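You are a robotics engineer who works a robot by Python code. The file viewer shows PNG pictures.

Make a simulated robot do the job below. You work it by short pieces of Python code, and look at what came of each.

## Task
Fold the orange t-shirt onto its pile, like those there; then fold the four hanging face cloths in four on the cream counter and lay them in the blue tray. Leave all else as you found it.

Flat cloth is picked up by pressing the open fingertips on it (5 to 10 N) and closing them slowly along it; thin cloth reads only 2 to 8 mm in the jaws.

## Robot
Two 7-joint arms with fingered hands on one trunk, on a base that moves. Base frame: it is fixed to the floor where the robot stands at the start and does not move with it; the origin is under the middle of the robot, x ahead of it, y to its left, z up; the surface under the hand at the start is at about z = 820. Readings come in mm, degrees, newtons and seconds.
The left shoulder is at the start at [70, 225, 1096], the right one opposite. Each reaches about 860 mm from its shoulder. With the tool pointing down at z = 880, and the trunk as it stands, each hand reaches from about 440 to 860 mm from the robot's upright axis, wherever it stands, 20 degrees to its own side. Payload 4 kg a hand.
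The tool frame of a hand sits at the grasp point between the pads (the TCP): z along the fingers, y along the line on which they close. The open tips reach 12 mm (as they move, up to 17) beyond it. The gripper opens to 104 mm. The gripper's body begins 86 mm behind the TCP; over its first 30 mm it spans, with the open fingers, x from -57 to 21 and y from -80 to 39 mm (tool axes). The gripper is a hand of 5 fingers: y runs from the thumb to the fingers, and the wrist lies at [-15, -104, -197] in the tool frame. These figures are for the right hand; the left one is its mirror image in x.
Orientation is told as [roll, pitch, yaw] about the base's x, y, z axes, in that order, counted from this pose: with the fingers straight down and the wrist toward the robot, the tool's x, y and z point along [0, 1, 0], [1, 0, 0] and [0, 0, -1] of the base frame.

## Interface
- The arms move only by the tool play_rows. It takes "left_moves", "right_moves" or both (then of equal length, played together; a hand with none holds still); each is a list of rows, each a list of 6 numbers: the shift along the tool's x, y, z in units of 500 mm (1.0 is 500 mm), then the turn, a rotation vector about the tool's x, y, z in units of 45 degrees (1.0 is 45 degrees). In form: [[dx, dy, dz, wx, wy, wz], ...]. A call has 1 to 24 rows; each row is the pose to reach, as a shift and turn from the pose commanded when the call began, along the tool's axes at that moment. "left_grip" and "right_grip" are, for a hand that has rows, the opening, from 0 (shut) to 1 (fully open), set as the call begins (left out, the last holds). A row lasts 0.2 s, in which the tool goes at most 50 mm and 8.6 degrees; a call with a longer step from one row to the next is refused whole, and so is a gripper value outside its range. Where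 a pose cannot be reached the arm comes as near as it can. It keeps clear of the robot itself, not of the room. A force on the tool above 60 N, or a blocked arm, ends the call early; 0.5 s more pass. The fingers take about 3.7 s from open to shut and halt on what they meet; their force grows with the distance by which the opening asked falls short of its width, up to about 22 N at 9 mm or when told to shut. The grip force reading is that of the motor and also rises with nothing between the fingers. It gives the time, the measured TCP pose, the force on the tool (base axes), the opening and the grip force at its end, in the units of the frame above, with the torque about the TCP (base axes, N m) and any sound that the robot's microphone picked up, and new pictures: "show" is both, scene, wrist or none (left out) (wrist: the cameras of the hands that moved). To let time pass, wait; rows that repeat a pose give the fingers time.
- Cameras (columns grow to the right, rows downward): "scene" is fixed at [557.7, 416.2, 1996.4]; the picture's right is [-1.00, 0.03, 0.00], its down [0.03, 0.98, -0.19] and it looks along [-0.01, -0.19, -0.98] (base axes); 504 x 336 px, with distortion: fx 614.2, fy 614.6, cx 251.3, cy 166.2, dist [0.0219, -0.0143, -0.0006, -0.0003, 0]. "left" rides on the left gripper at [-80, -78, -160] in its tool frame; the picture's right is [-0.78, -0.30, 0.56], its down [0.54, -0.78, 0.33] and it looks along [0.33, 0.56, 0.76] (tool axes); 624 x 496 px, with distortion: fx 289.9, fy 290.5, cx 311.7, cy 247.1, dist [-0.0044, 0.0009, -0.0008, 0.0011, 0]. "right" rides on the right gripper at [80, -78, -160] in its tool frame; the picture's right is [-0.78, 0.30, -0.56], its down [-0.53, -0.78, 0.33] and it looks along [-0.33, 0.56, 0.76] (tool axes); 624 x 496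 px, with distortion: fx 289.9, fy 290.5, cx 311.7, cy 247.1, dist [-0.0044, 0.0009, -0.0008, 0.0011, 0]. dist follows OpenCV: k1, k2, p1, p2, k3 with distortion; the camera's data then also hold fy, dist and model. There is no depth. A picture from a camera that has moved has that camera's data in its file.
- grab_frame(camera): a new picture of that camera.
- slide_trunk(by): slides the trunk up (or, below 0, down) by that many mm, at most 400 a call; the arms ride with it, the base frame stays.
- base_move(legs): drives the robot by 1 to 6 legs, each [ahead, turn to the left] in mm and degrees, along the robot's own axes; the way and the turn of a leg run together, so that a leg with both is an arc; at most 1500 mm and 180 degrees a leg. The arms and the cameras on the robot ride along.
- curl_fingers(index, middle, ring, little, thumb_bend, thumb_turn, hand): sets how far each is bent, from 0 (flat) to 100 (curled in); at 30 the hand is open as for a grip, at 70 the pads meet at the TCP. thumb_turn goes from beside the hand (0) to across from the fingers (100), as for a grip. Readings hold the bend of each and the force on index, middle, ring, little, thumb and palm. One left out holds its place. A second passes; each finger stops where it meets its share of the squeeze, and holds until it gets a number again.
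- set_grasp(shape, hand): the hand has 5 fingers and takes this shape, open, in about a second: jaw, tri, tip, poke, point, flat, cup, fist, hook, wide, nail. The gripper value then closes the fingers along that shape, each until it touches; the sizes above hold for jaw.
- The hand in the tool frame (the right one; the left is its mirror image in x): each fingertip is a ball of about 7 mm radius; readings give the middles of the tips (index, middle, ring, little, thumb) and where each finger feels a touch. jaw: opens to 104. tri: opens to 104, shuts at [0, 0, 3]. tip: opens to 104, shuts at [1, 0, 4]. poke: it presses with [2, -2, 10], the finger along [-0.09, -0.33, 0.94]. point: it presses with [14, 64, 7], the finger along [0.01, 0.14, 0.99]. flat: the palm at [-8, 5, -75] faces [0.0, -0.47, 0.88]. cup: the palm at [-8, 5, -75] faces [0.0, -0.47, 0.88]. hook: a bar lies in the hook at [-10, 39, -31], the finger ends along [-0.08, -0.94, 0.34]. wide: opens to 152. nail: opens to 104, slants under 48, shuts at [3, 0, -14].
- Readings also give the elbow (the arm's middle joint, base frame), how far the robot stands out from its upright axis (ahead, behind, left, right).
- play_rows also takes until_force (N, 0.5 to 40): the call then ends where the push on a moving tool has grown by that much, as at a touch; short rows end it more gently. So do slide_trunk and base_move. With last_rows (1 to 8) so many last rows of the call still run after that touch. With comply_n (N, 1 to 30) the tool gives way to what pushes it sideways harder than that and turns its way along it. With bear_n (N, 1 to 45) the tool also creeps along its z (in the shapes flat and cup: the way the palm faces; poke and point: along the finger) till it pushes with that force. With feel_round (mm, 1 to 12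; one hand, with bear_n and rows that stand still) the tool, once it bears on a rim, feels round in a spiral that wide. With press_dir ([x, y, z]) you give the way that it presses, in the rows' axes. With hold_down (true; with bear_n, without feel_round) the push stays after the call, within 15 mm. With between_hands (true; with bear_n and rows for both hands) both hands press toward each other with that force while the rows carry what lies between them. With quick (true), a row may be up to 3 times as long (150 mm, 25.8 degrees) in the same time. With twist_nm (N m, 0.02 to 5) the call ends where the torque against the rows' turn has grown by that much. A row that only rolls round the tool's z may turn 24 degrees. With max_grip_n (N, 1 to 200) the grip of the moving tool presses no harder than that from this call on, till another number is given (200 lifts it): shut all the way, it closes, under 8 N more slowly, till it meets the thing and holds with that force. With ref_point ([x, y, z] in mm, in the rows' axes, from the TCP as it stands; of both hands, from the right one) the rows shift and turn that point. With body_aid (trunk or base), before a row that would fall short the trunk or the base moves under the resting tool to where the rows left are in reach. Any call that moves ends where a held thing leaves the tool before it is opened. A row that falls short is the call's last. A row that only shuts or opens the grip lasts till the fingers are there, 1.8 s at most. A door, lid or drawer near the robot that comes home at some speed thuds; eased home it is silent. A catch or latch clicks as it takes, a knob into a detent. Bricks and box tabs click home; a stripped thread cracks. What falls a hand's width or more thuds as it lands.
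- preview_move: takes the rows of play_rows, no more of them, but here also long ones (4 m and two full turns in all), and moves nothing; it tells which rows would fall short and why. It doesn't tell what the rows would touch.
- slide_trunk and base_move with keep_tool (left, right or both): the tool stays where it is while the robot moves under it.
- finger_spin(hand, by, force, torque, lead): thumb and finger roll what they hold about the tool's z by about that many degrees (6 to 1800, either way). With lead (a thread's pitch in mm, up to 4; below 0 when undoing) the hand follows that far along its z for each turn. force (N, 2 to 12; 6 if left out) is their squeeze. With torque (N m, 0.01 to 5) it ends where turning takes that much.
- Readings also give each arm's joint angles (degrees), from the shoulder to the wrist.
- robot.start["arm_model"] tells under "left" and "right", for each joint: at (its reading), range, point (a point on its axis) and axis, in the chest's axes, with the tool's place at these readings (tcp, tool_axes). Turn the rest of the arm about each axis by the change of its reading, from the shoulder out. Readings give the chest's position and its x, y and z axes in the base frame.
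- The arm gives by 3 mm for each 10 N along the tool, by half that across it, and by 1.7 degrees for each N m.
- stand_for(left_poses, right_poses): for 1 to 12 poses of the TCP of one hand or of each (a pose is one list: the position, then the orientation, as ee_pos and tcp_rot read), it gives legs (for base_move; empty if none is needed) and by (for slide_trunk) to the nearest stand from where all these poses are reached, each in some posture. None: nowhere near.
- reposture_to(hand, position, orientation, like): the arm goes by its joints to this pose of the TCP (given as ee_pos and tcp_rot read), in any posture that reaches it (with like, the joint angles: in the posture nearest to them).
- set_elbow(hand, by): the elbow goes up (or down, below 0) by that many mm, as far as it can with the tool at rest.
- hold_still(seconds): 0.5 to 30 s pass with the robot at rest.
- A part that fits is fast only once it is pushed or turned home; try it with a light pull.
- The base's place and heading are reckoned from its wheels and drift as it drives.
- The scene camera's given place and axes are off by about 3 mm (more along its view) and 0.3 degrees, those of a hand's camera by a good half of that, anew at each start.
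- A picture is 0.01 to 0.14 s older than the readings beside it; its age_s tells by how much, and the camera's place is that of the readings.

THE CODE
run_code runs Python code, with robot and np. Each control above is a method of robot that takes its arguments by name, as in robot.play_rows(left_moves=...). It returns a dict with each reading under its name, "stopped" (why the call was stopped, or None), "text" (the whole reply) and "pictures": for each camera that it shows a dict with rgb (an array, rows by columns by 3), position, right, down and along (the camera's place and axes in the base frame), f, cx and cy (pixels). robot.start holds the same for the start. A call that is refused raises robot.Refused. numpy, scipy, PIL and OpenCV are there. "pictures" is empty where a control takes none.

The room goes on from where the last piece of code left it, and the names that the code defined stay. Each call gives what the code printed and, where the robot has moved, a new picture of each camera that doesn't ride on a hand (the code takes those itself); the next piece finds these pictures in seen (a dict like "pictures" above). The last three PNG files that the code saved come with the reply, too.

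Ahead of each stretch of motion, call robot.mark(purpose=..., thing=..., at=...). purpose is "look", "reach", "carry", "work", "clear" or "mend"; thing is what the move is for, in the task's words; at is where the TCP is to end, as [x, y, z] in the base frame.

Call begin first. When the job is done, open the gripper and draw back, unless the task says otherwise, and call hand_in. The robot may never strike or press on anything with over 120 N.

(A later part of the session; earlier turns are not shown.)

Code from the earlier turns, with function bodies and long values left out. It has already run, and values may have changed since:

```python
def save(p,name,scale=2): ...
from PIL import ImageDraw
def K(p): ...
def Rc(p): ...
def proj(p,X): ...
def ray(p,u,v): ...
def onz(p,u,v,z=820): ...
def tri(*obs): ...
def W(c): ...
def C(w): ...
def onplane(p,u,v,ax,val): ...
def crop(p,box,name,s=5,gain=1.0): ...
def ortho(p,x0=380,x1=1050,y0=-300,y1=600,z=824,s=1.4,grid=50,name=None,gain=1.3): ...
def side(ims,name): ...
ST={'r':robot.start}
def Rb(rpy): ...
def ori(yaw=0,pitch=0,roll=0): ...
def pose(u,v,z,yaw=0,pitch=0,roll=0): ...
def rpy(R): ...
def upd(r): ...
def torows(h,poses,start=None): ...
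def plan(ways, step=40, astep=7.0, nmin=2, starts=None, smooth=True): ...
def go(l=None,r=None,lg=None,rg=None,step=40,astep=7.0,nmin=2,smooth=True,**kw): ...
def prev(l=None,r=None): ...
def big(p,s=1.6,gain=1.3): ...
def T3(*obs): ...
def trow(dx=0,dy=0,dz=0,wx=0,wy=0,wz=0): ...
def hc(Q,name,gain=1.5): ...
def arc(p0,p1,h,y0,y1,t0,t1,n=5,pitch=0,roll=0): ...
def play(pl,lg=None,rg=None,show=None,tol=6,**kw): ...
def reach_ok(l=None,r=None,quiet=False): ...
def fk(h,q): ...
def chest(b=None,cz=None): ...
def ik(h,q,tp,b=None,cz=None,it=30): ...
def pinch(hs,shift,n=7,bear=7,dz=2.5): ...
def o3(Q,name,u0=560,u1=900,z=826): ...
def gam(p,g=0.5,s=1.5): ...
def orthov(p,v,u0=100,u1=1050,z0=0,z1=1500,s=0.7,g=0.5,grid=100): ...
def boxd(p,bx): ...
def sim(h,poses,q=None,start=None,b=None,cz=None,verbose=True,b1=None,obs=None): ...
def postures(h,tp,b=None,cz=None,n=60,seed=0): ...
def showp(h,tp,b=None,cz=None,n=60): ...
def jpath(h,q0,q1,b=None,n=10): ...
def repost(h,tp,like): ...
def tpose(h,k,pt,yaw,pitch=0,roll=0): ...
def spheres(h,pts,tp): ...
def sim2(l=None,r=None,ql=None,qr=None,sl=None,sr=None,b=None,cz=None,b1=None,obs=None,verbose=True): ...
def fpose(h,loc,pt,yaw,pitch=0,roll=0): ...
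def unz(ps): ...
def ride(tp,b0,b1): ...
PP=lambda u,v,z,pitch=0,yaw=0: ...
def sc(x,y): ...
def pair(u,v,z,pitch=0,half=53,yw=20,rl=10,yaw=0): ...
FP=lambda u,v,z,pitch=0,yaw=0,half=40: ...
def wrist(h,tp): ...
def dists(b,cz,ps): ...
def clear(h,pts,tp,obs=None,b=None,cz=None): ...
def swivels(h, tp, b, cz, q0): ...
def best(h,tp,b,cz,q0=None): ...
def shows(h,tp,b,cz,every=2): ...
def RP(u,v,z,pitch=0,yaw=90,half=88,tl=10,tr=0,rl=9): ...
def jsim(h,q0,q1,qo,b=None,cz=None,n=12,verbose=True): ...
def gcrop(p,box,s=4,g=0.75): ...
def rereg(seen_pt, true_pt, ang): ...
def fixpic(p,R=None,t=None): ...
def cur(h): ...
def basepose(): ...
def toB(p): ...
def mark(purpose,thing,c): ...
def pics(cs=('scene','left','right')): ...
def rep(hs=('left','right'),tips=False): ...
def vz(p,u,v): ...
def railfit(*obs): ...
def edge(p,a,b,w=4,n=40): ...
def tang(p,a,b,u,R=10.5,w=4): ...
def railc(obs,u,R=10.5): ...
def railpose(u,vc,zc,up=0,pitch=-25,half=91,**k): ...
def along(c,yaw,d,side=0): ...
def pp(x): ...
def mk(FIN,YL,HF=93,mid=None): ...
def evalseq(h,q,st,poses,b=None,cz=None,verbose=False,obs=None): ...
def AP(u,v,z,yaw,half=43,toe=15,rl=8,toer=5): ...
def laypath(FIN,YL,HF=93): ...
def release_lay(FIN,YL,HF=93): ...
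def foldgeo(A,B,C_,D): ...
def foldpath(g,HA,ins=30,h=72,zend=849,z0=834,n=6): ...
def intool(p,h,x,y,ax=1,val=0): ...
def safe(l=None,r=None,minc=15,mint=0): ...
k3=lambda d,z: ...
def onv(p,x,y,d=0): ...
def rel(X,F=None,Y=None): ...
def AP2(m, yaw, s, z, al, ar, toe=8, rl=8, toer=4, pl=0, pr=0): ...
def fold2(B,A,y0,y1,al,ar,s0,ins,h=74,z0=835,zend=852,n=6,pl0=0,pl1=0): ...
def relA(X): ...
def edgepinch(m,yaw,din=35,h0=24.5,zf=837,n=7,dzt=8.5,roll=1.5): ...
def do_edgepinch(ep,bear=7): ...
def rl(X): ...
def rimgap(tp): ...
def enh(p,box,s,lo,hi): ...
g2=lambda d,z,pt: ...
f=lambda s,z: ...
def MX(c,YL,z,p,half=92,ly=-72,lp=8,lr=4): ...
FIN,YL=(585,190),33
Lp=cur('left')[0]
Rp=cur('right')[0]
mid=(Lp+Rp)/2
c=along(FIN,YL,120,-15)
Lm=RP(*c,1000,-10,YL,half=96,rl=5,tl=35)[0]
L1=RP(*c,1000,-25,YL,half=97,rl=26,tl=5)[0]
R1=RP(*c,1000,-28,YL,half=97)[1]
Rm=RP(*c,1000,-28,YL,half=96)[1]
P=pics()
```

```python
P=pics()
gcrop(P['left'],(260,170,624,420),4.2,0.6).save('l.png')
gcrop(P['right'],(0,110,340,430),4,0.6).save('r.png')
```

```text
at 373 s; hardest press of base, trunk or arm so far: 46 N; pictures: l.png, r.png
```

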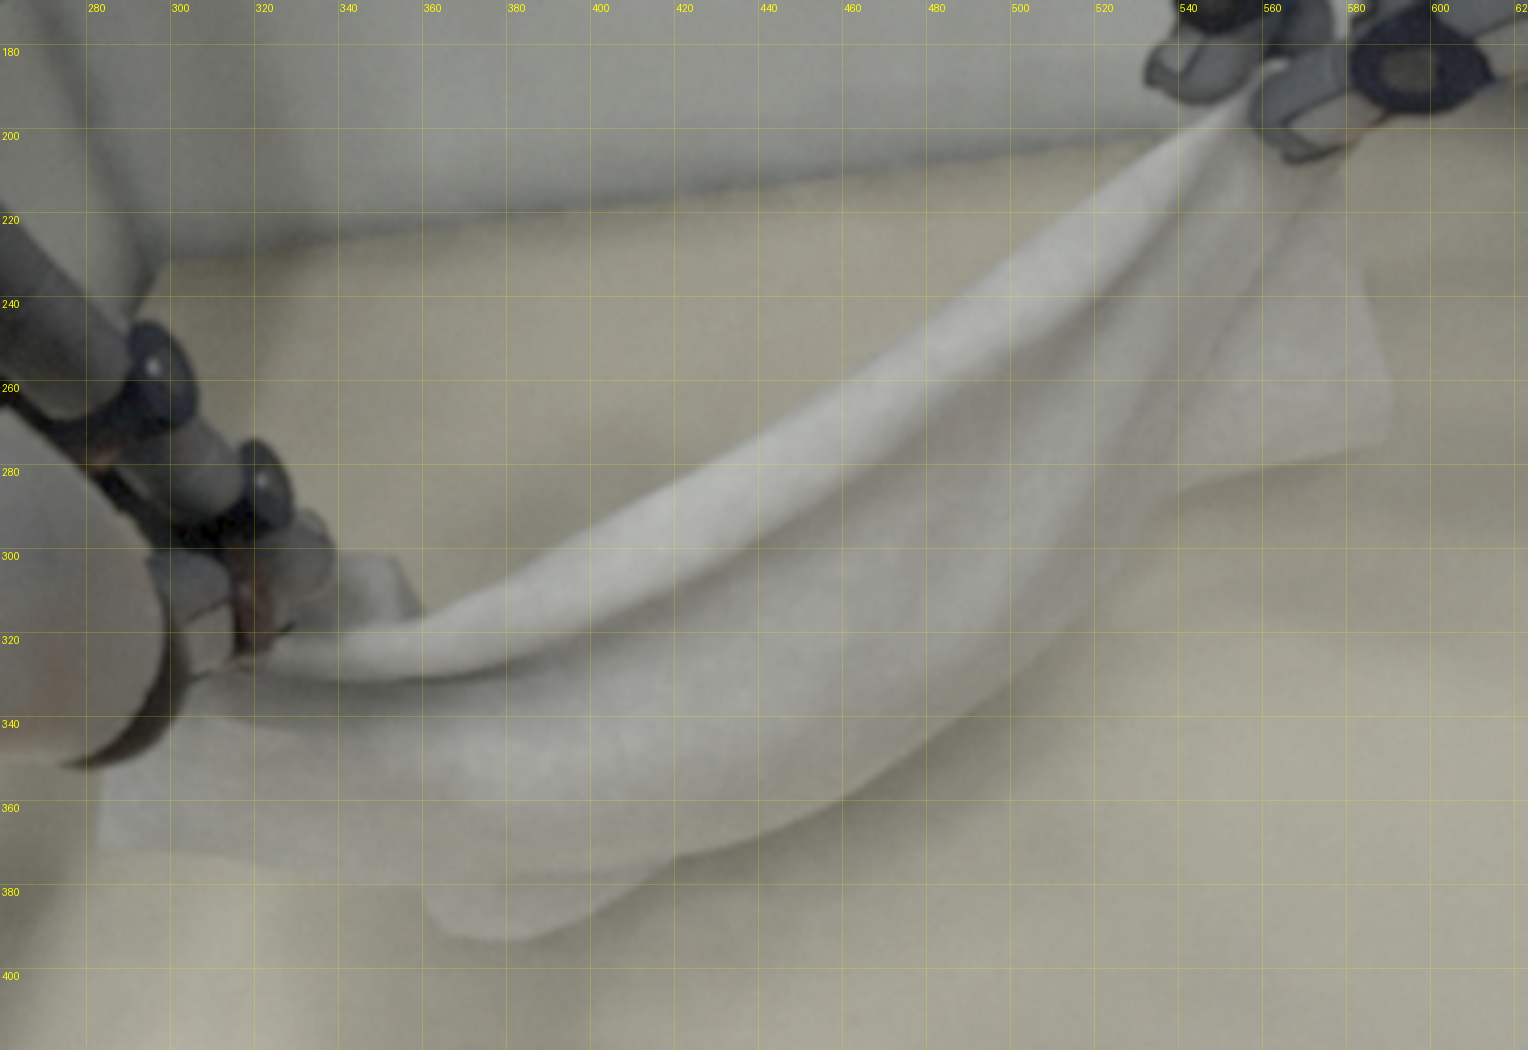

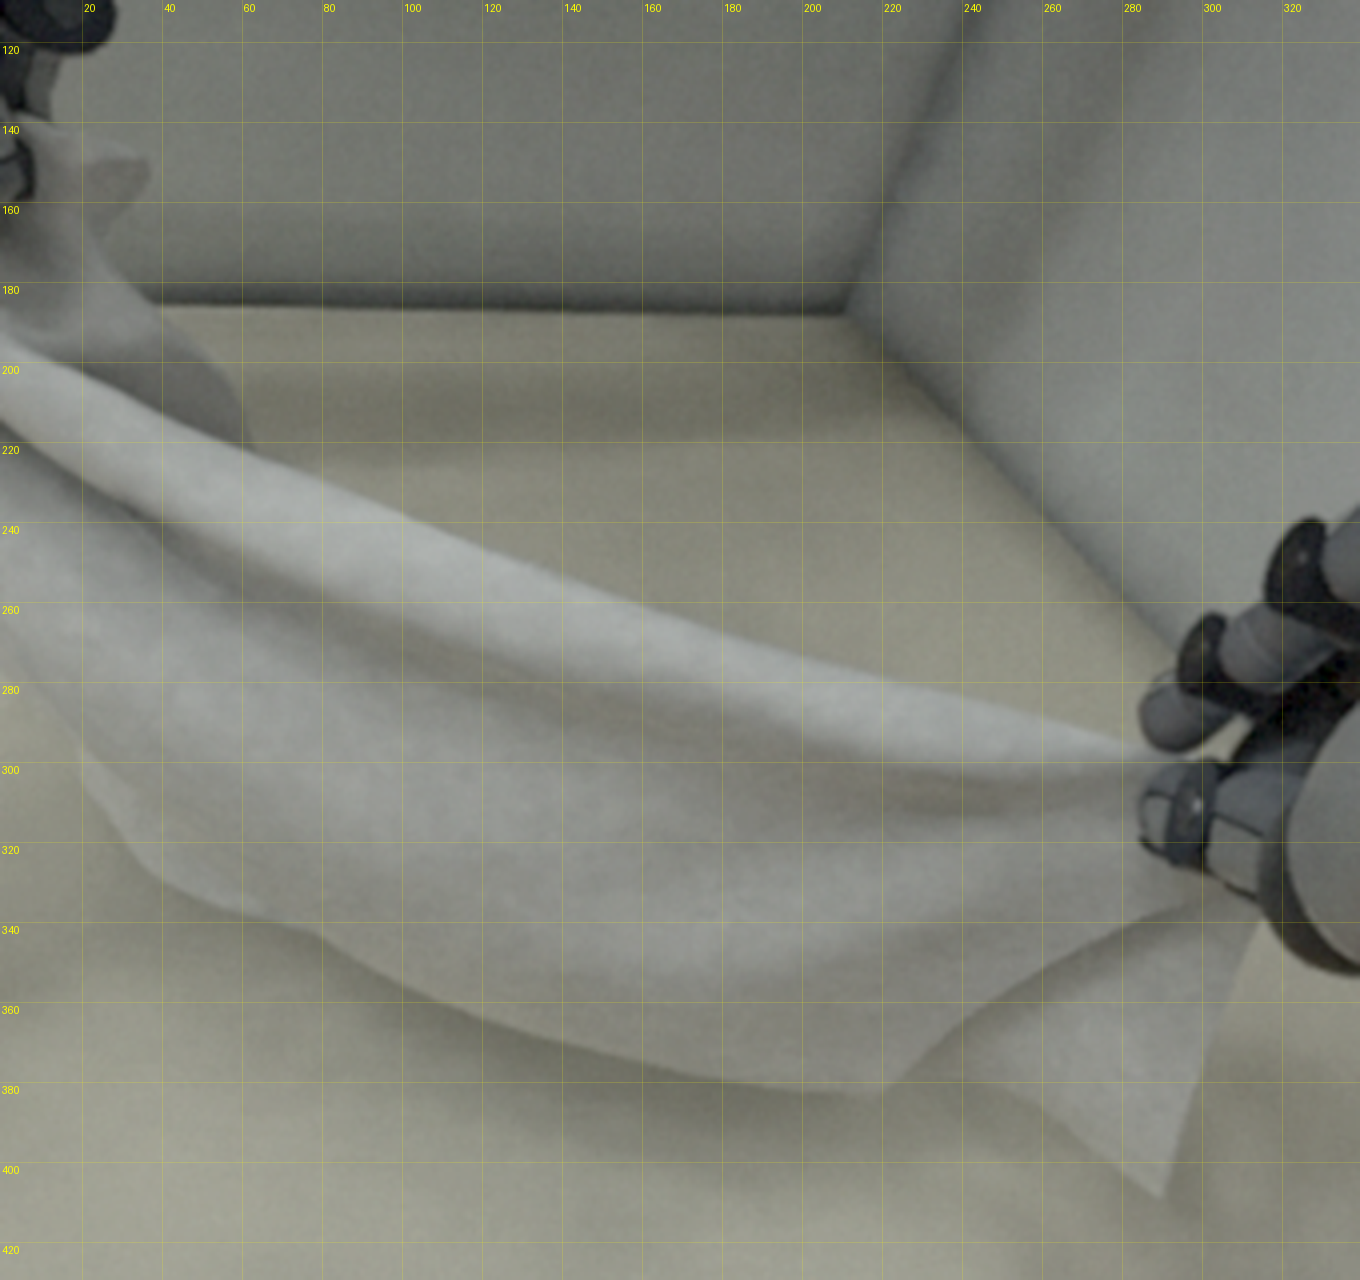

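```python
def MY(d,z,p,sh,half=101,rl=22):
    c=along(FIN,YL,d,sh)
    return RP(*c,z,p,YL,half=half,rl=rl,tl=5)[0],RP(*c,z,max(p,-27),YL,half=half)[1]
seq=[MY(132,965,-30,-14),MY(118,934,-33,-12),MY(86,903,-35,-9),MY(48,868,-36,-6),MY(12,847,-36,-3),MY(0,842,-36,-2)]
l,r=unz(seq)
if safe(l,r):
    mark('mend','beige face cloth',r[-1])
    go(l,r,step=24)
rep()
P=pics()
side([gam(P['left'],0.7,1.4),gam(P['right'],0.7,1.4)],'h.png')
ortho(P['scene'],460,800,20,380,z=828,s=2.6,name='o.png')
```

```text
left end q [6, 15, -41, 84, -45, -9, 77] elb [  26.  228. 1007.] err 0 {}
right end q [-11, 24, -22, 103, -33, -31, 67] elb [ 391. -312. 1023.] err 1 {'pile': 15}
t 375.5 stopped: None base [135.7 -71.   41.8] chest z 1326.8 []
  left [531.7 273.9 841.9] rpy [-18.3 -36.2  26.6] F [0.3 1.9 3.6] w 0.0 ff [0.0, 0.0, 0.0, 0.1, 0.0, 0.1] elb [  26.2  223.  1006. ] q [6, 14, -40, 83, -44, -7, 75]
  right [642.6 103.9 842. ] rpy [  8.9 -27.3  32.9] F [-1.8  0.5 -0.1] w 0.0 ff [0.0, 0.1, 0.0, 0.0, 0.0, 0.0] elb [ 391.  -311.1 1023. ] q [-11, 24, -22, 102, -34, -31, 68]
at 376 s; hardest press of base, trunk or arm so far: 46 N; pictures: scene, h.png, o.png
```

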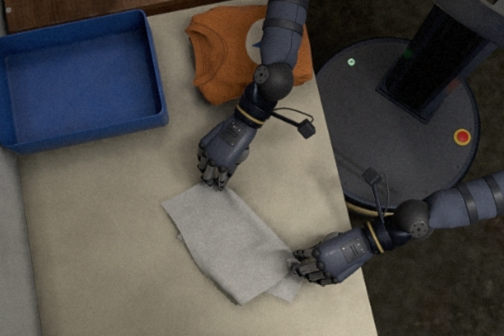

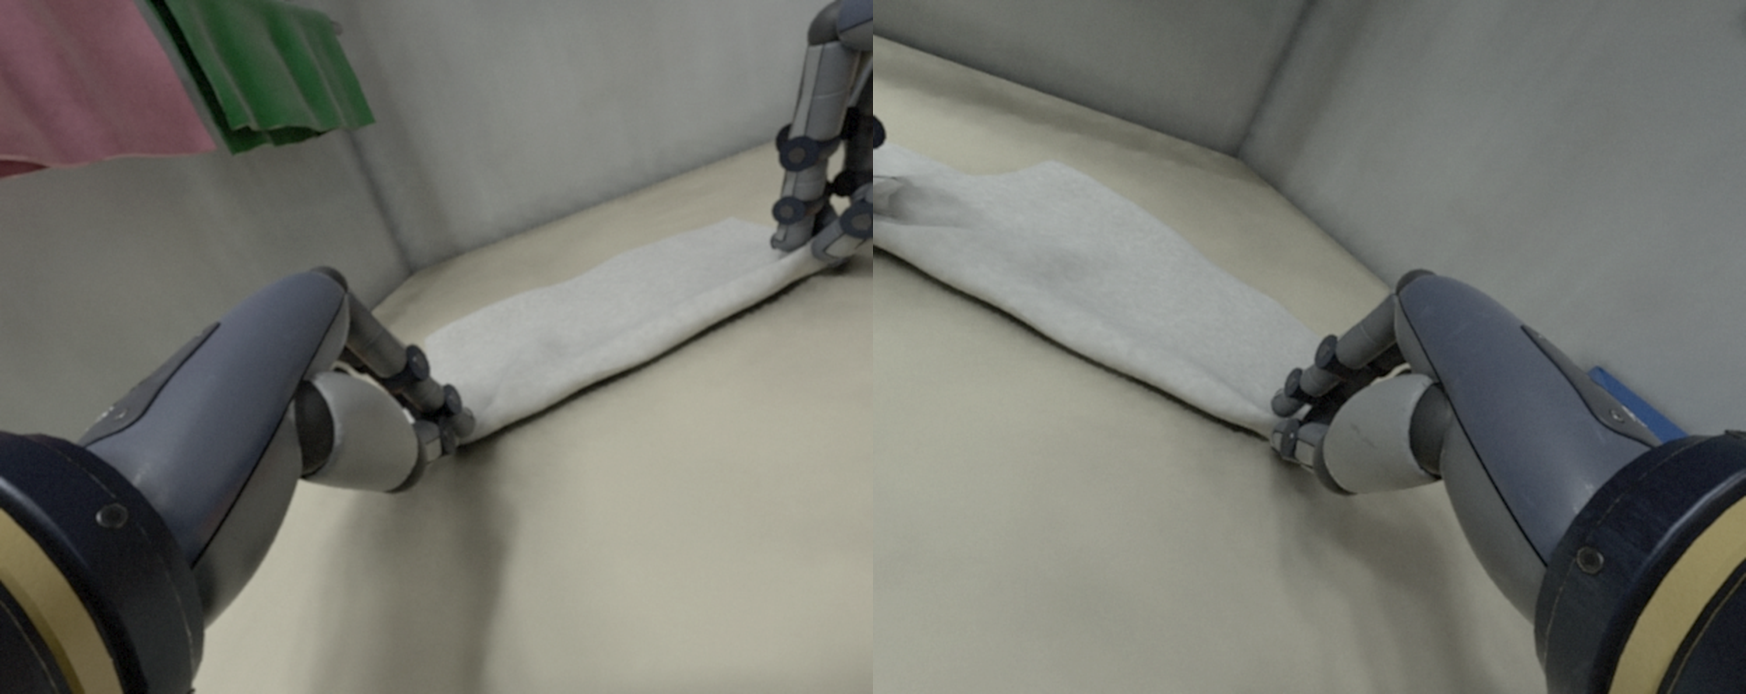

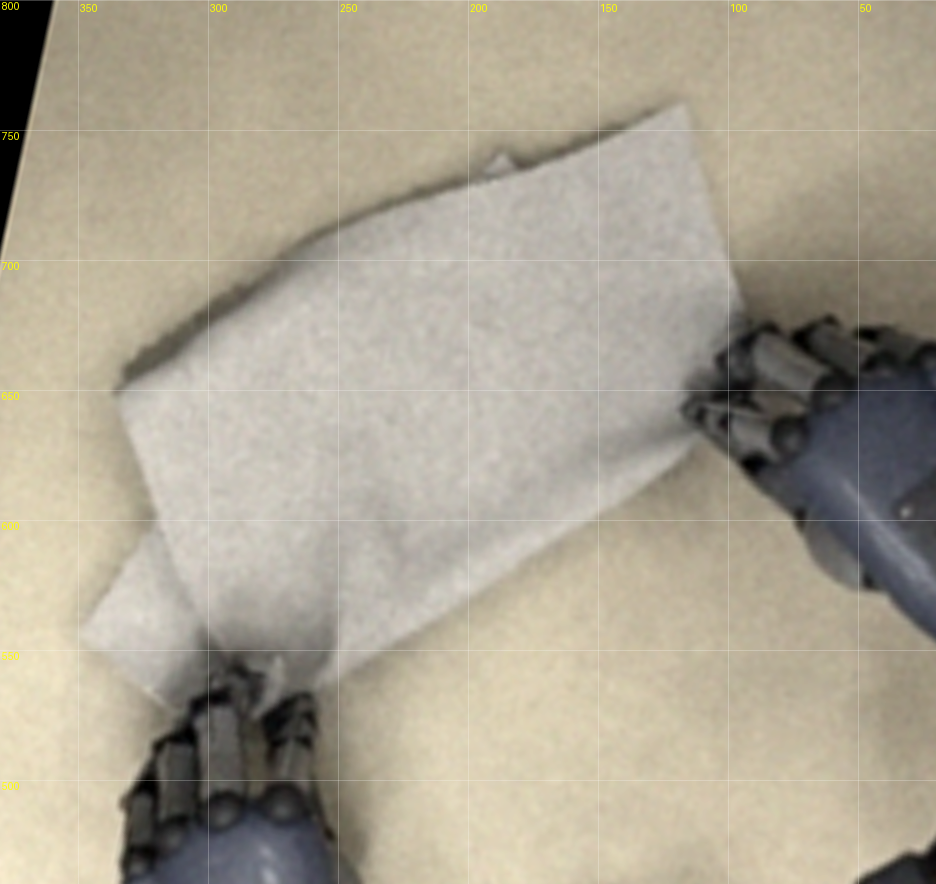

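```python
a=[MY(-4,846,-36,-2)];b=[MY(-30,849,-34,-2),MY(-30,895,-20,-2,rl=12)]
b=[(x[0],(x[1][0],RP(0,0,0,p,YL)[1][1])) for x,p in zip(b,(-20,-10))]
if safe(*unz(a+b),minc=10):
    mark('clear','beige face cloth',b[-1][1])
    go(*unz(a),lg=0.25,rg=0.25,nmin=5)
    go(*unz(b),step=22)
rep()
P=pics()
side([gam(P['left'],0.7,1.4),gam(P['right'],0.7,1.4)],'h.png')
ortho(P['scene'],440,800,20,380,z=826,s=2.6,name='o.png')
```

```text
left end q [20, 25, -60, 105, -12, -49, 63] elb [  41.  314. 1044.] err 0 {}
right end q [-3, 35, -28, 118, -2, -59, 56] elb [ 461. -329. 1052.] err 0 {'pile': 20}
t 378.6 stopped: None base [135.6 -70.9  41.8] chest z 1326.3 []
  left [505.8 257.2 895. ] rpy [-10.3 -19.5  27.9] F [ 0.1  0.2 -1.6] w 26.5 ff [0.1, 0.0, 0.0, 0.0, 0.1, 0.0] elb [  40.6  313.1 1043. ] q [21, 25, -60, 104, -11, -49, 63]
  right [615.6  87.3 895.3] rpy [ 8.6 -9.9 32.8] F [-0.3  2.  -0.2] w 25.8 ff [0.0, 0.0, 0.0, 0.0, 0.1, 0.1] elb [ 456.3 -325.9 1049. ] q [-4, 34, -27, 118, -2, -59, 55]
at 379 s; hardest press of base, trunk or arm so far: 46 N; pictures: scene, h.png, o.png
```

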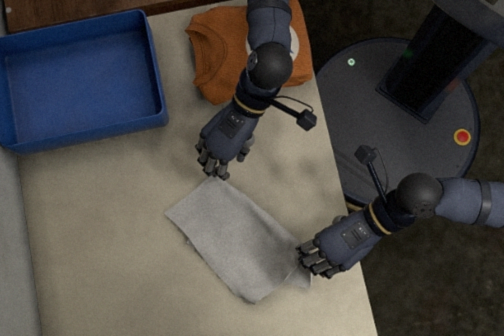

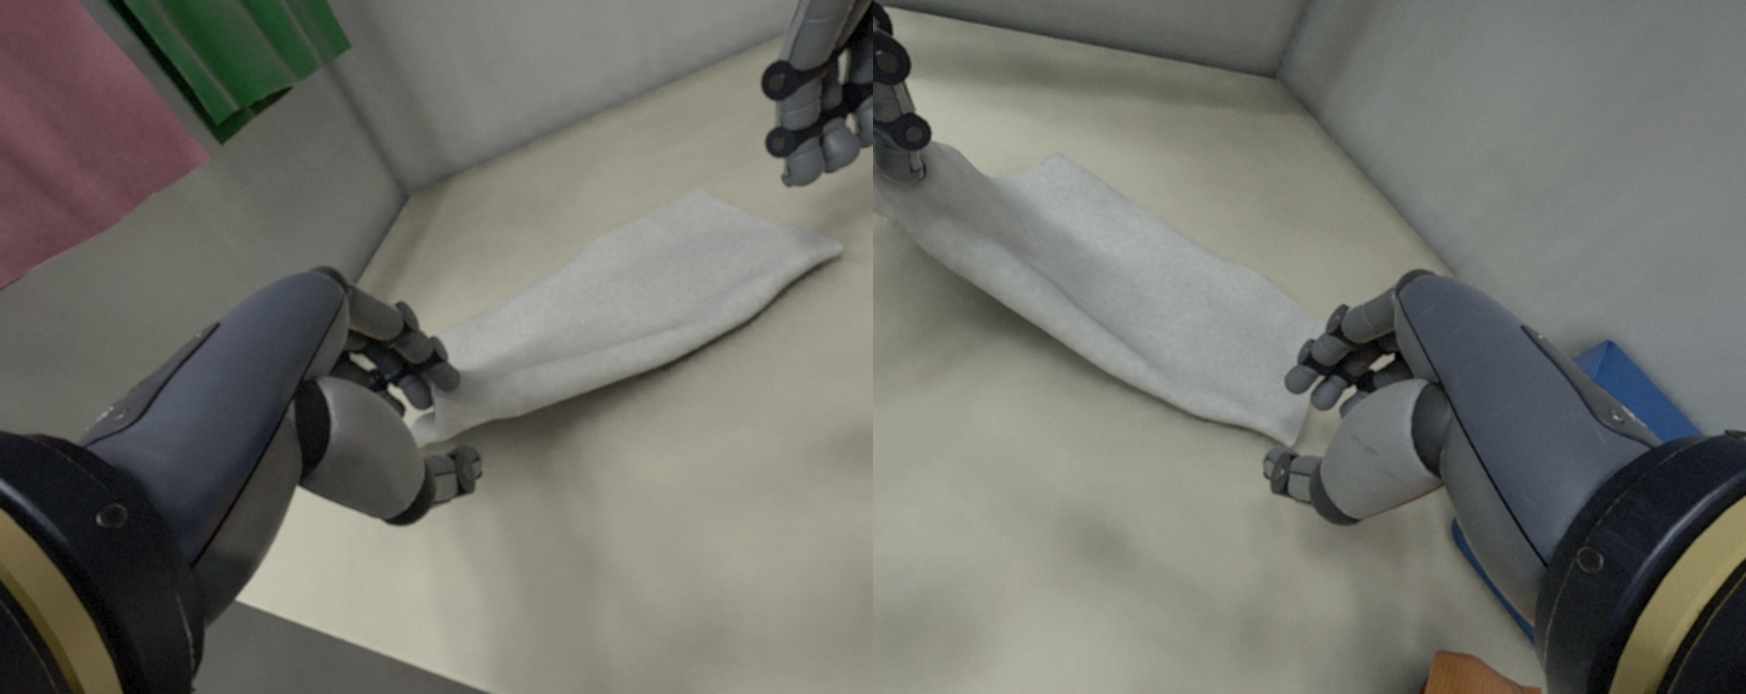

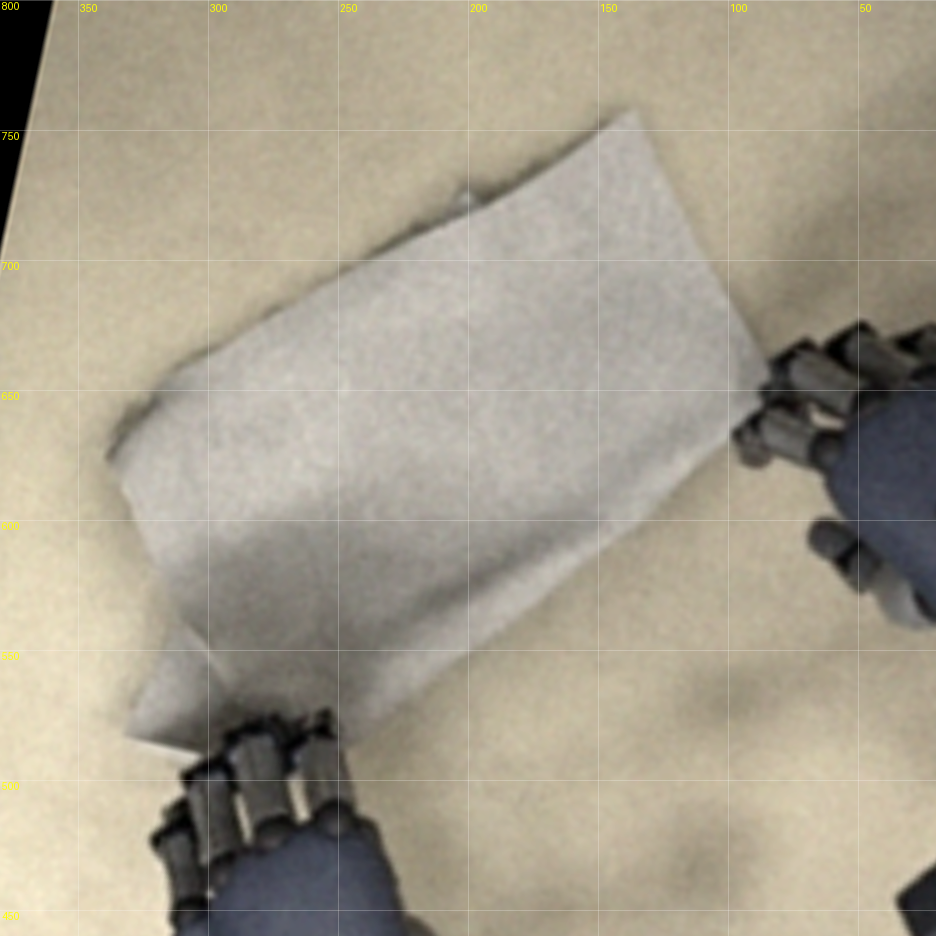

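```python
P=pics()
side([gcrop(P['left'],(230,210,410,370),5,0.6),gcrop(P['right'],(0,50,180,210),5,0.6)],'h.png')
gcrop(P['scene'],(230,215,350,325),8,0.8).save('s.png')
rep(('left',),tips=True)
print(ST['r']['text'])
```

```text
t 378.6 stopped: None base [135.6 -70.9  41.8] chest z 1326.3 []
  left [505.8 257.2 895. ] rpy [-10.3 -19.5  27.9] F [ 0.1  0.2 -1.6] w 26.5 ff [0.1, 0.0, 0.0, 0.0, 0.1, 0.0] elb [  40.6  313.1 1043. ] q [21, 25, -60, 104, -11, -49, 63]
    tips [[527.6, 261.8, 899.6], [519.6, 276.3, 895.8], [511.4, 292.1, 896.4], [502.0, 304.8, 906.7], [489.3, 247.9, 884.8]]
clock: 378.6
left_ee_pos: [439.1, 356.6, 895.0]
left_tcp_rot: [-10.3, -19.5, 40.7]
left_ft_force: [0.1, 0.2, -1.6]
left_wrist_torque: [-0.21, -0.17, 0.07]
left_gripper_width: 26.5
left_finger_force: 0.0
left_shape: jaw
left_bend: [59.0, 61.0, 60.0, 61.0, 60.0, 100.0]
left_finger forces: [0.1, 0.0, 0.0, 0.0, 0.1, 0.0]
left_fingertips: [[-5.5, 21.7, 3.9], [11.4, 20.2, 4.3], [28.8, 20.5, 0.6], [42.3, 21.7, -12.5], [0.1, -21.3, 3.3]]
left_joint angles: [20.6, 25.1, -60.1, 104.4, -11.0, -49.3, 63.0]
left_elbow: [-27.0, 308.0, 1043.0]
right_ee_pos: [583.8, 215.2, 895.3]
right_tcp_rot: [8.6, -9.9, 45.6]
right_ft_force: [-0.6, 1.9, -0.2]
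right_wrist_torque: [-0.24, 0.11, -0.12]
right_gripper_width: 25.8
right_finger_force: 0.1
right_shape: jaw
right_bend: [60.0, 60.0, 61.0, 60.0, 60.0, 100.0]
right_finger forces: [0.0, 0.0, 0.0, 0.0, 0.1, 0.1]
right_fingertips: [[5.8, 19.9, 5.0], [-11.8, 19.6, 4.0], [-26.8, 20.0, 0.4], [-42.1, 22.0, -12.3], [0.3, -21.1, 3.2]]
right_joint angles: [-3.5, 34.5, -27.2, 118.4, -2.4, -59.4, 55.4]
right_elbow: [520.0, -223.0, 1049.0]
left joints allow a turn about the tool's z of: [330.0, -70.0]
right joints allow a turn about the tool's z of: [90.0, -60.0]
trunk travel left (down, up): [-821.0, 119.0]
robot x, y, heading: [150.8, -45.4, 54.6]
stands out: [550.0, 270.0, 420.0, 480.0]
chest position: [149.6, -46.4, 1326.3]
chest axes: [[0.5795, 0.815, -0.0002], [-0.815, 0.5795, 0.0], [0.0001, 0.0002, 1.0]]
hardest press of base, trunk or arm so far: 46 N
stops so far: 1
at 379 s; hardest press of base, trunk or arm so far: 46 N; pictures: h.png, s.png
```

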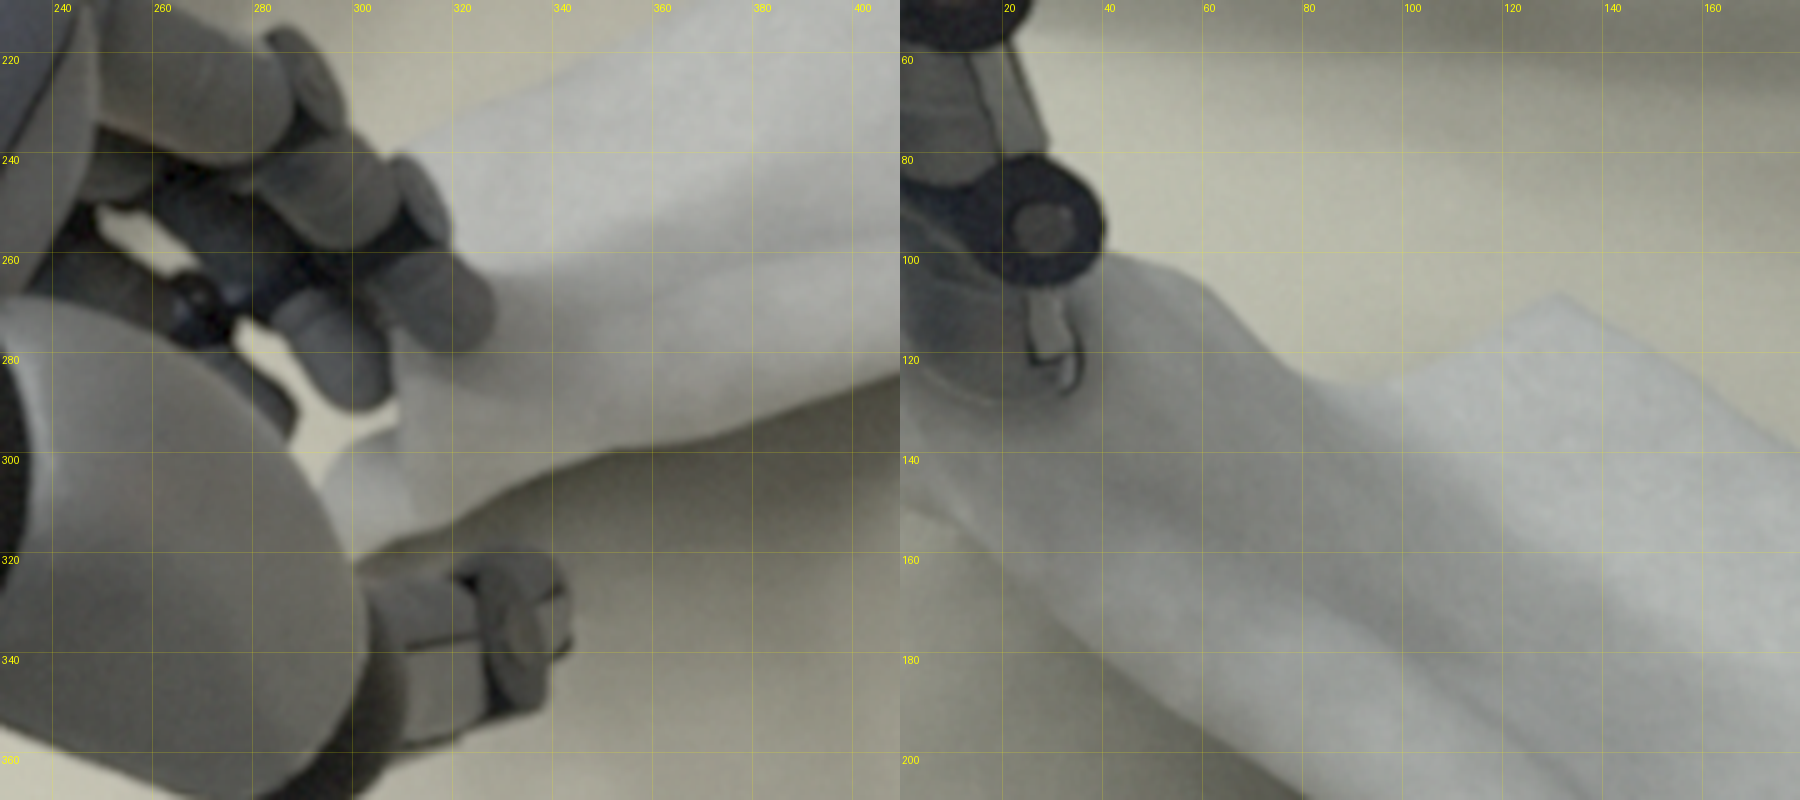

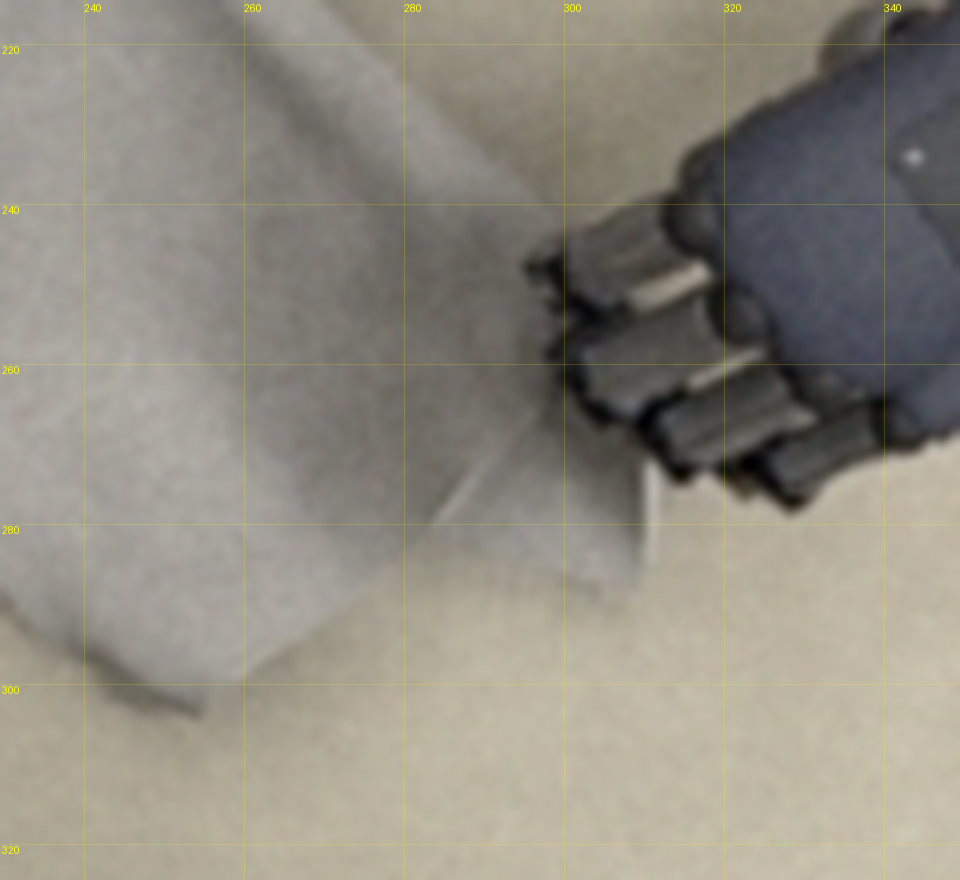

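```python
mark('mend','beige face cloth',cur('left'))
upd(robot.curl_fingers(index=34,middle=64,hand='left'))
rep(('left',),tips=True)
P=pics()
side([gam(P['left'],0.7,1.4),gam(P['right'],0.7,1.4)],'h.png')
ortho(P['scene'],440,800,20,380,z=826,s=2.6,name='o.png')
```

```text
t 380.4 stopped: None base [135.7 -71.   41.8] chest z 1326.3 []
  left [506.1 257.5 895.1] rpy [-10.4 -19.6  28. ] F [-0.1  0.3 -1.4] w 56.8 ff [0.0, 0.0, 0.0, 0.1, 0.1, 0.0] elb [  40.6  313.1 1043. ] q [20, 25, -60, 104, -11, -49, 63]
    tips [[552.3, 273.8, 908.2], [515.9, 273.9, 894.4], [511.6, 292.3, 896.5], [502.2, 305.0, 906.8], [489.6, 248.1, 884.9]]
at 380 s; hardest press of base, trunk or arm so far: 46 N; pictures: scene, h.png, o.png
```

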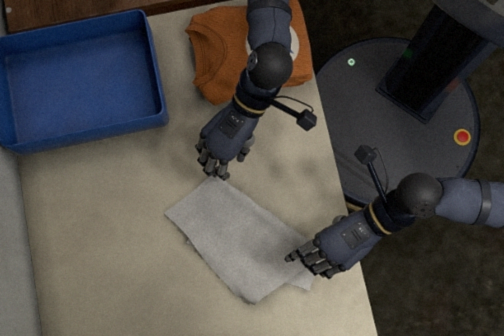

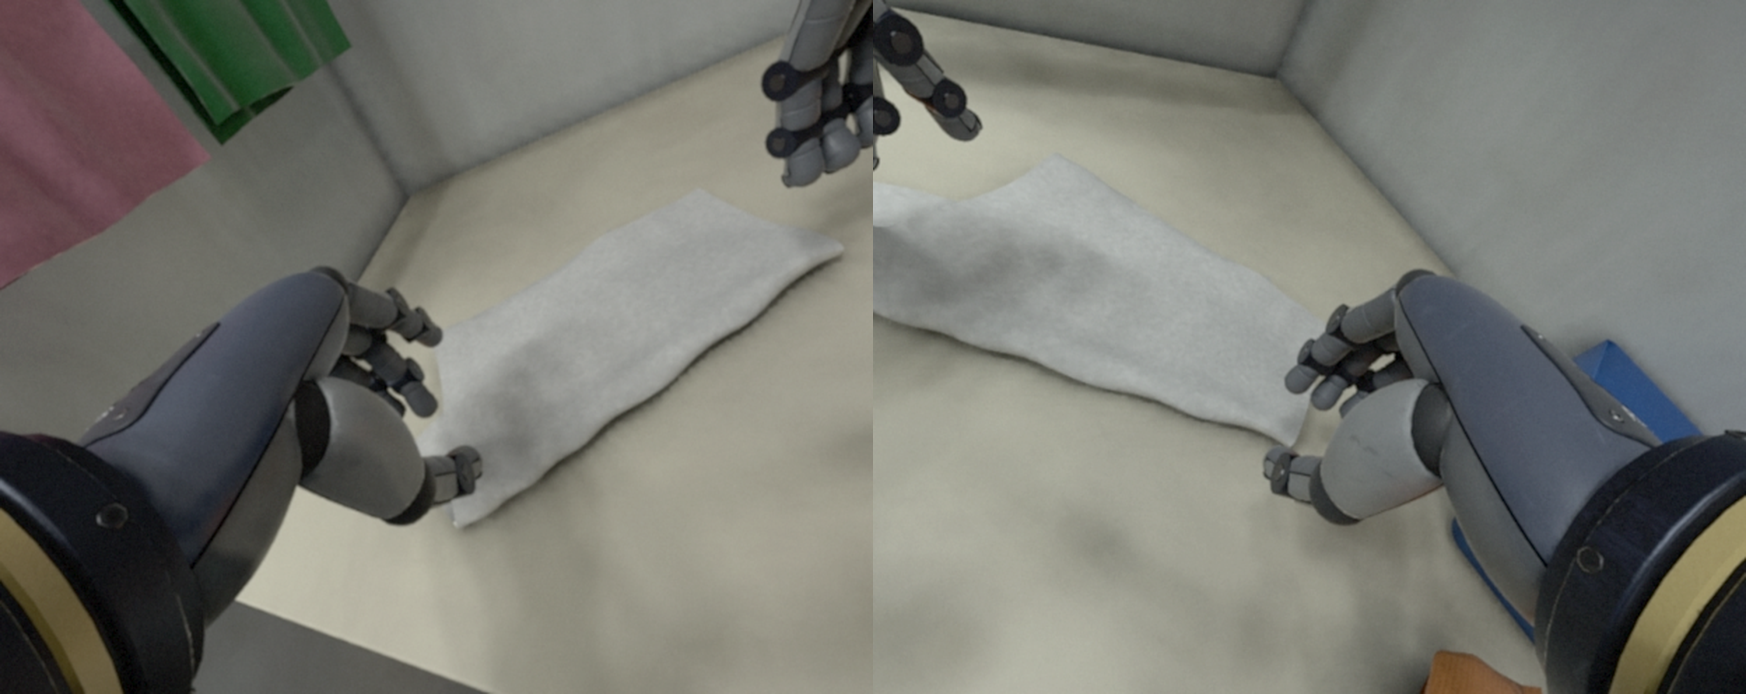

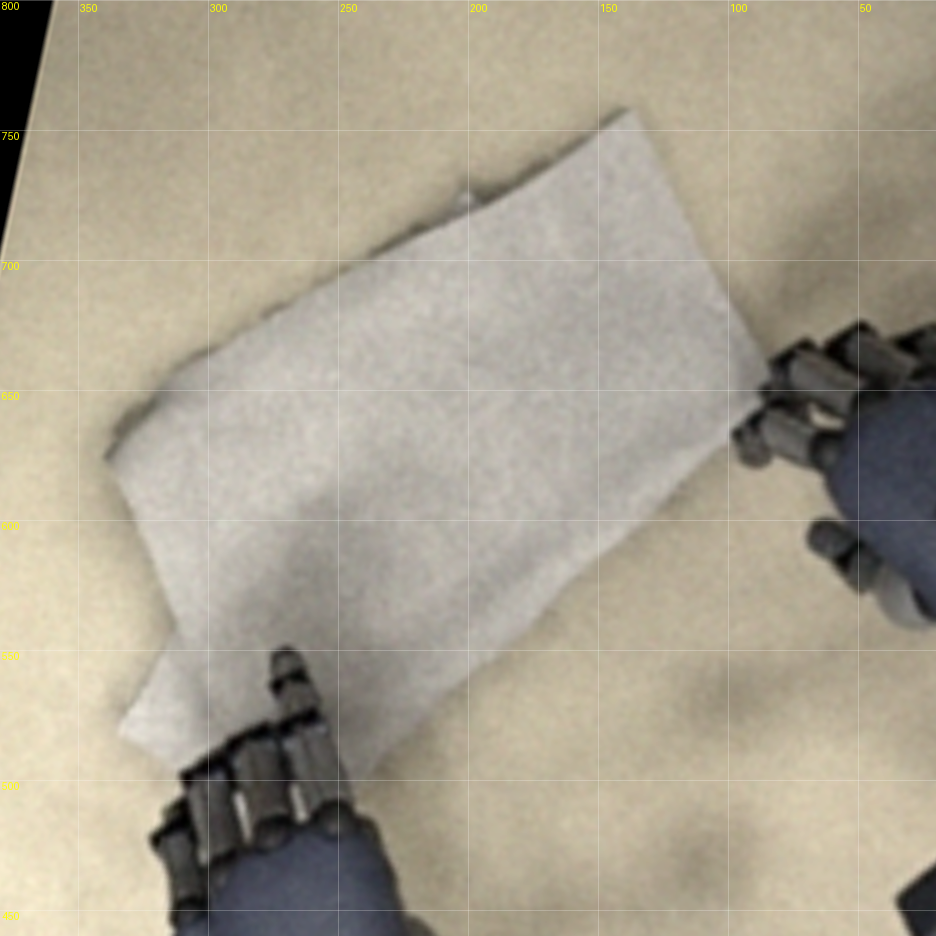

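```python
TR=np.array([758,137.]);TL=np.array([624,339.]);cE=(TR+TL)/2;YE=33.6
def EP(d,z,half=99,p=0,rl=4): return RP(*along(cE,YE,d),z,p,YE,half=half,rl=rl,tl=4)
seq=[EP(-50,900,p=-6),EP(-11,862)]
if safe(*unz(seq+[EP(-10,834)])):
    mark('mend','beige face cloth',EP(-10,834)[1])
    go(*unz(seq),lg=0.2,rg=0.2,step=32)
rep(tips=True)
P=pics()
def tipsdraw(im,x1,y1,s,pts):
    d=ImageDraw.Draw(im)
    for p in pts: x=(y1-p[1])*s;y=(x1-p[0])*s;d.ellipse([x-7*s,y-7*s,x+7*s,y+7*s],outline=(255,0,0))
    return im
def tips(h,ps=None):
    p,R=ps or cur(h);return [p+R@np.array(t) for t in ST['r'][h+'_fingertips']]
a=tipsdraw(ortho(P['left'],560,700,260,400,z=824,s=5,grid=20,gain=1.6),700,400,5,tips('left',EP(-10,834)[0]))
b=tipsdraw(ortho(P['right'],670,810,80,220,z=824,s=5,grid=20,gain=1.6),810,220,5,tips('right',EP(-10,834)[1]))
side([a,b],'o.png')
ortho(P['scene'],440,800,20,380,z=826,s=2.2,name='s.png')
```

```text
left end q [44, 2, -62, 55, 17, -49, 44] elb [ 219.  295. 1095.] err 0 {'torso': 18}
right end q [23, 27, -33, 81, 15, -56, 40] elb [ 529. -209. 1057.] err 0 {}
t 382.2 stopped: None base [135.6 -70.9  41.8] chest z 1326.6 []
  left [626.4 314.3 863. ] rpy [-4.  -0.1 29.8] F [-0.1  0.7 -0.7] w 20.1 ff [0.0, 0.0, 0.1, 0.1, 0.1, 0.0] elb [ 213.3  301.5 1098. ] q [44, 3, -60, 61, 17, -54, 44]
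    tips [[644.4, 318.3, 859.8], [635.6, 332.0, 858.9], [628.4, 347.4, 861.3], [622.6, 361.0, 873.0], [610.8, 305.3, 860.0]]
  right [735.8 149.6 862.3] rpy [ 4.   0.2 33.7] F [ 0.1 -0.   0.6] w 21.4 ff [0.0, 0.0, 0.0, 0.1, 0.0, 0.0] elb [ 533.2 -213.1 1062. ] q [24, 28, -32, 85, 16, -60, 39]
    tips [[746.5, 164.2, 858.3], [756.3, 150.0, 857.0], [766.0, 137.3, 860.7], [776.8, 125.2, 871.5], [720.6, 139.4, 859.3]]
at 382 s; hardest press of base, trunk or arm so far: 46 N; pictures: scene, o.png, s.png
```

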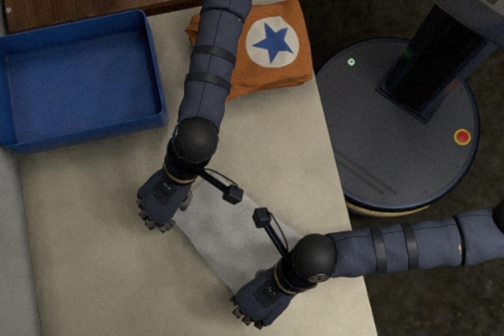

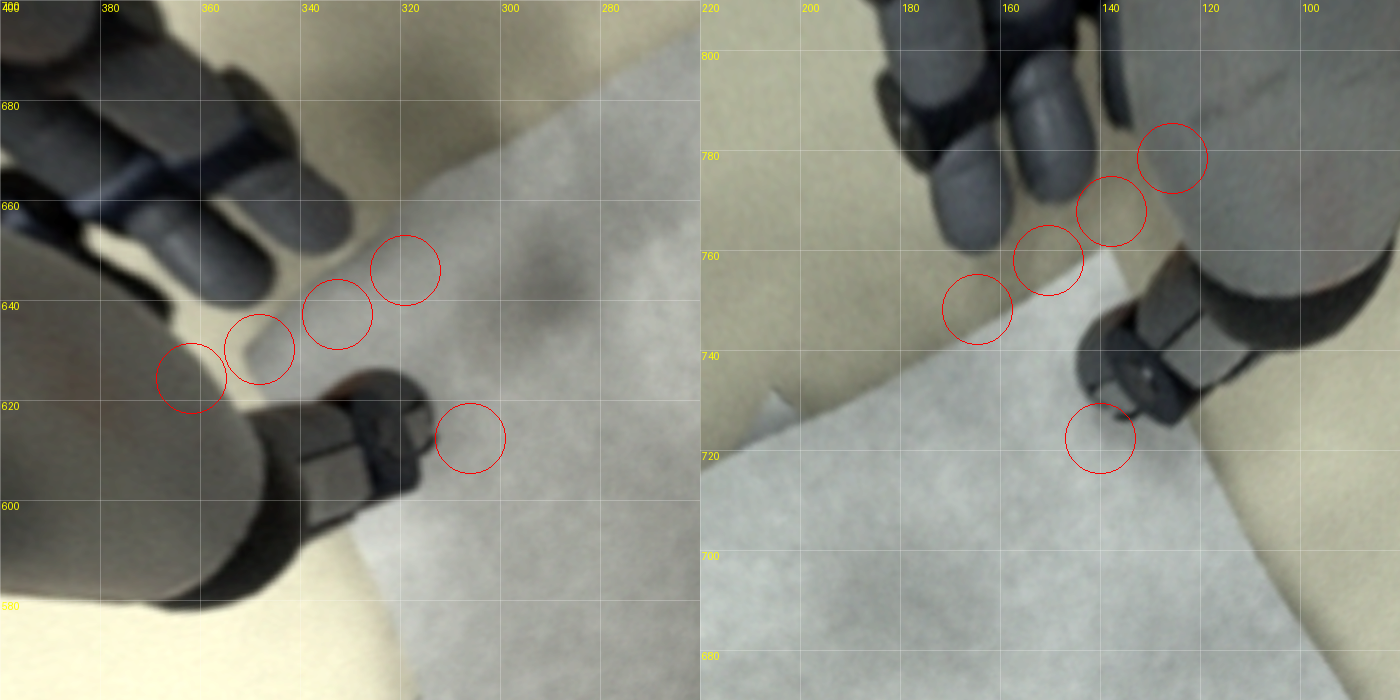

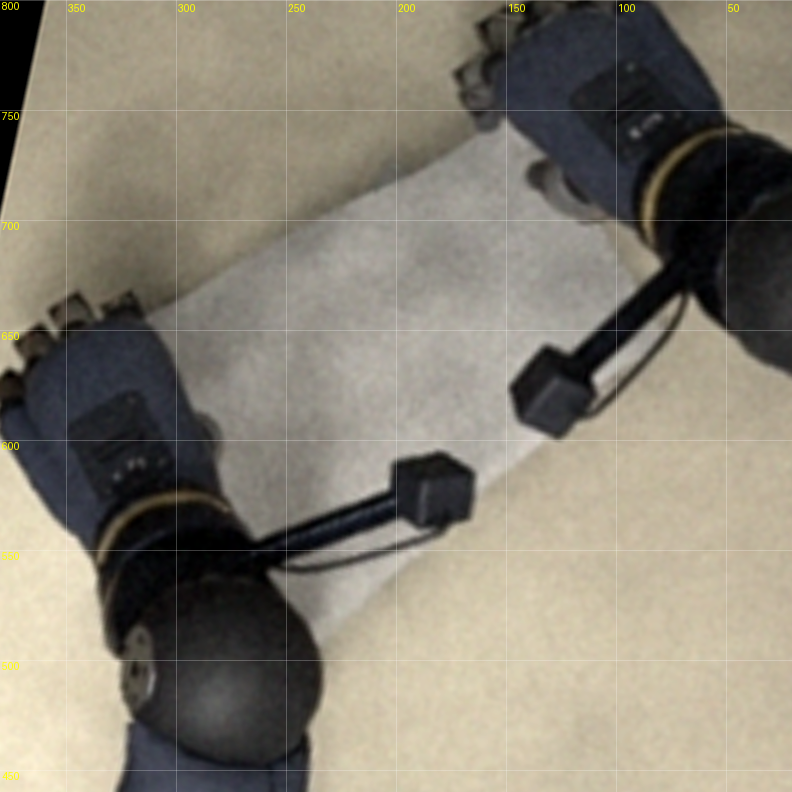

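```python
L=EP(-3,835,half=100)[0];Rr=EP(-9,835,half=98)[1]
go(L,Rr,step=16)
pinch(('left','right'),10,n=5,bear=6)
rep(tips=True)
P=pics()
side([gcrop(P['left'],(230,210,450,400),4,0.6),gcrop(P['right'],(170,210,390,400),4,0.6)],'h.png')
```

```text
pressed {'left': np.float64(6.6), 'right': np.float64(7.7)} {'left': array([633.6, 319.1, 834. ]), 'right': array([737.6, 151.7, 833.1])}
t 386.5 stopped: None base [135.7 -71.   41.8] chest z 1326.6 []
  left [642.4 323.9 835. ] rpy [-4.  -0.3 29.4] F [-1.2  1.5  6.5] w 0.0 ff [0.1, 0.0, 0.0, 0.0, 0.1, 0.0] elb [ 237.2  284.9 1106. ] q [46, -2, -60, 47, 18, -46, 40]
    tips [[648.5, 318.7, 831.8], [639.0, 335.6, 829.7], [628.5, 348.2, 831.6], [623.0, 361.9, 844.8], [632.1, 318.4, 832.4]]
  right [744.8 158.2 834.4] rpy [ 4.2 -0.2 33.7] F [-0.8  1.9  5.3] w 0.0 ff [0.1, 0.0, 0.0, 0.1, 0.0, 0.0] elb [ 530.7 -197.2 1059. ] q [25, 26, -33, 77, 15, -54, 38]
    tips [[743.3, 164.4, 831.5], [753.6, 151.8, 829.7], [758.1, 135.2, 833.1], [770.3, 123.5, 843.4], [734.2, 152.2, 831.9]]
at 387 s; hardest press of base, trunk or arm so far: 46 N; pictures: scene, h.png
```

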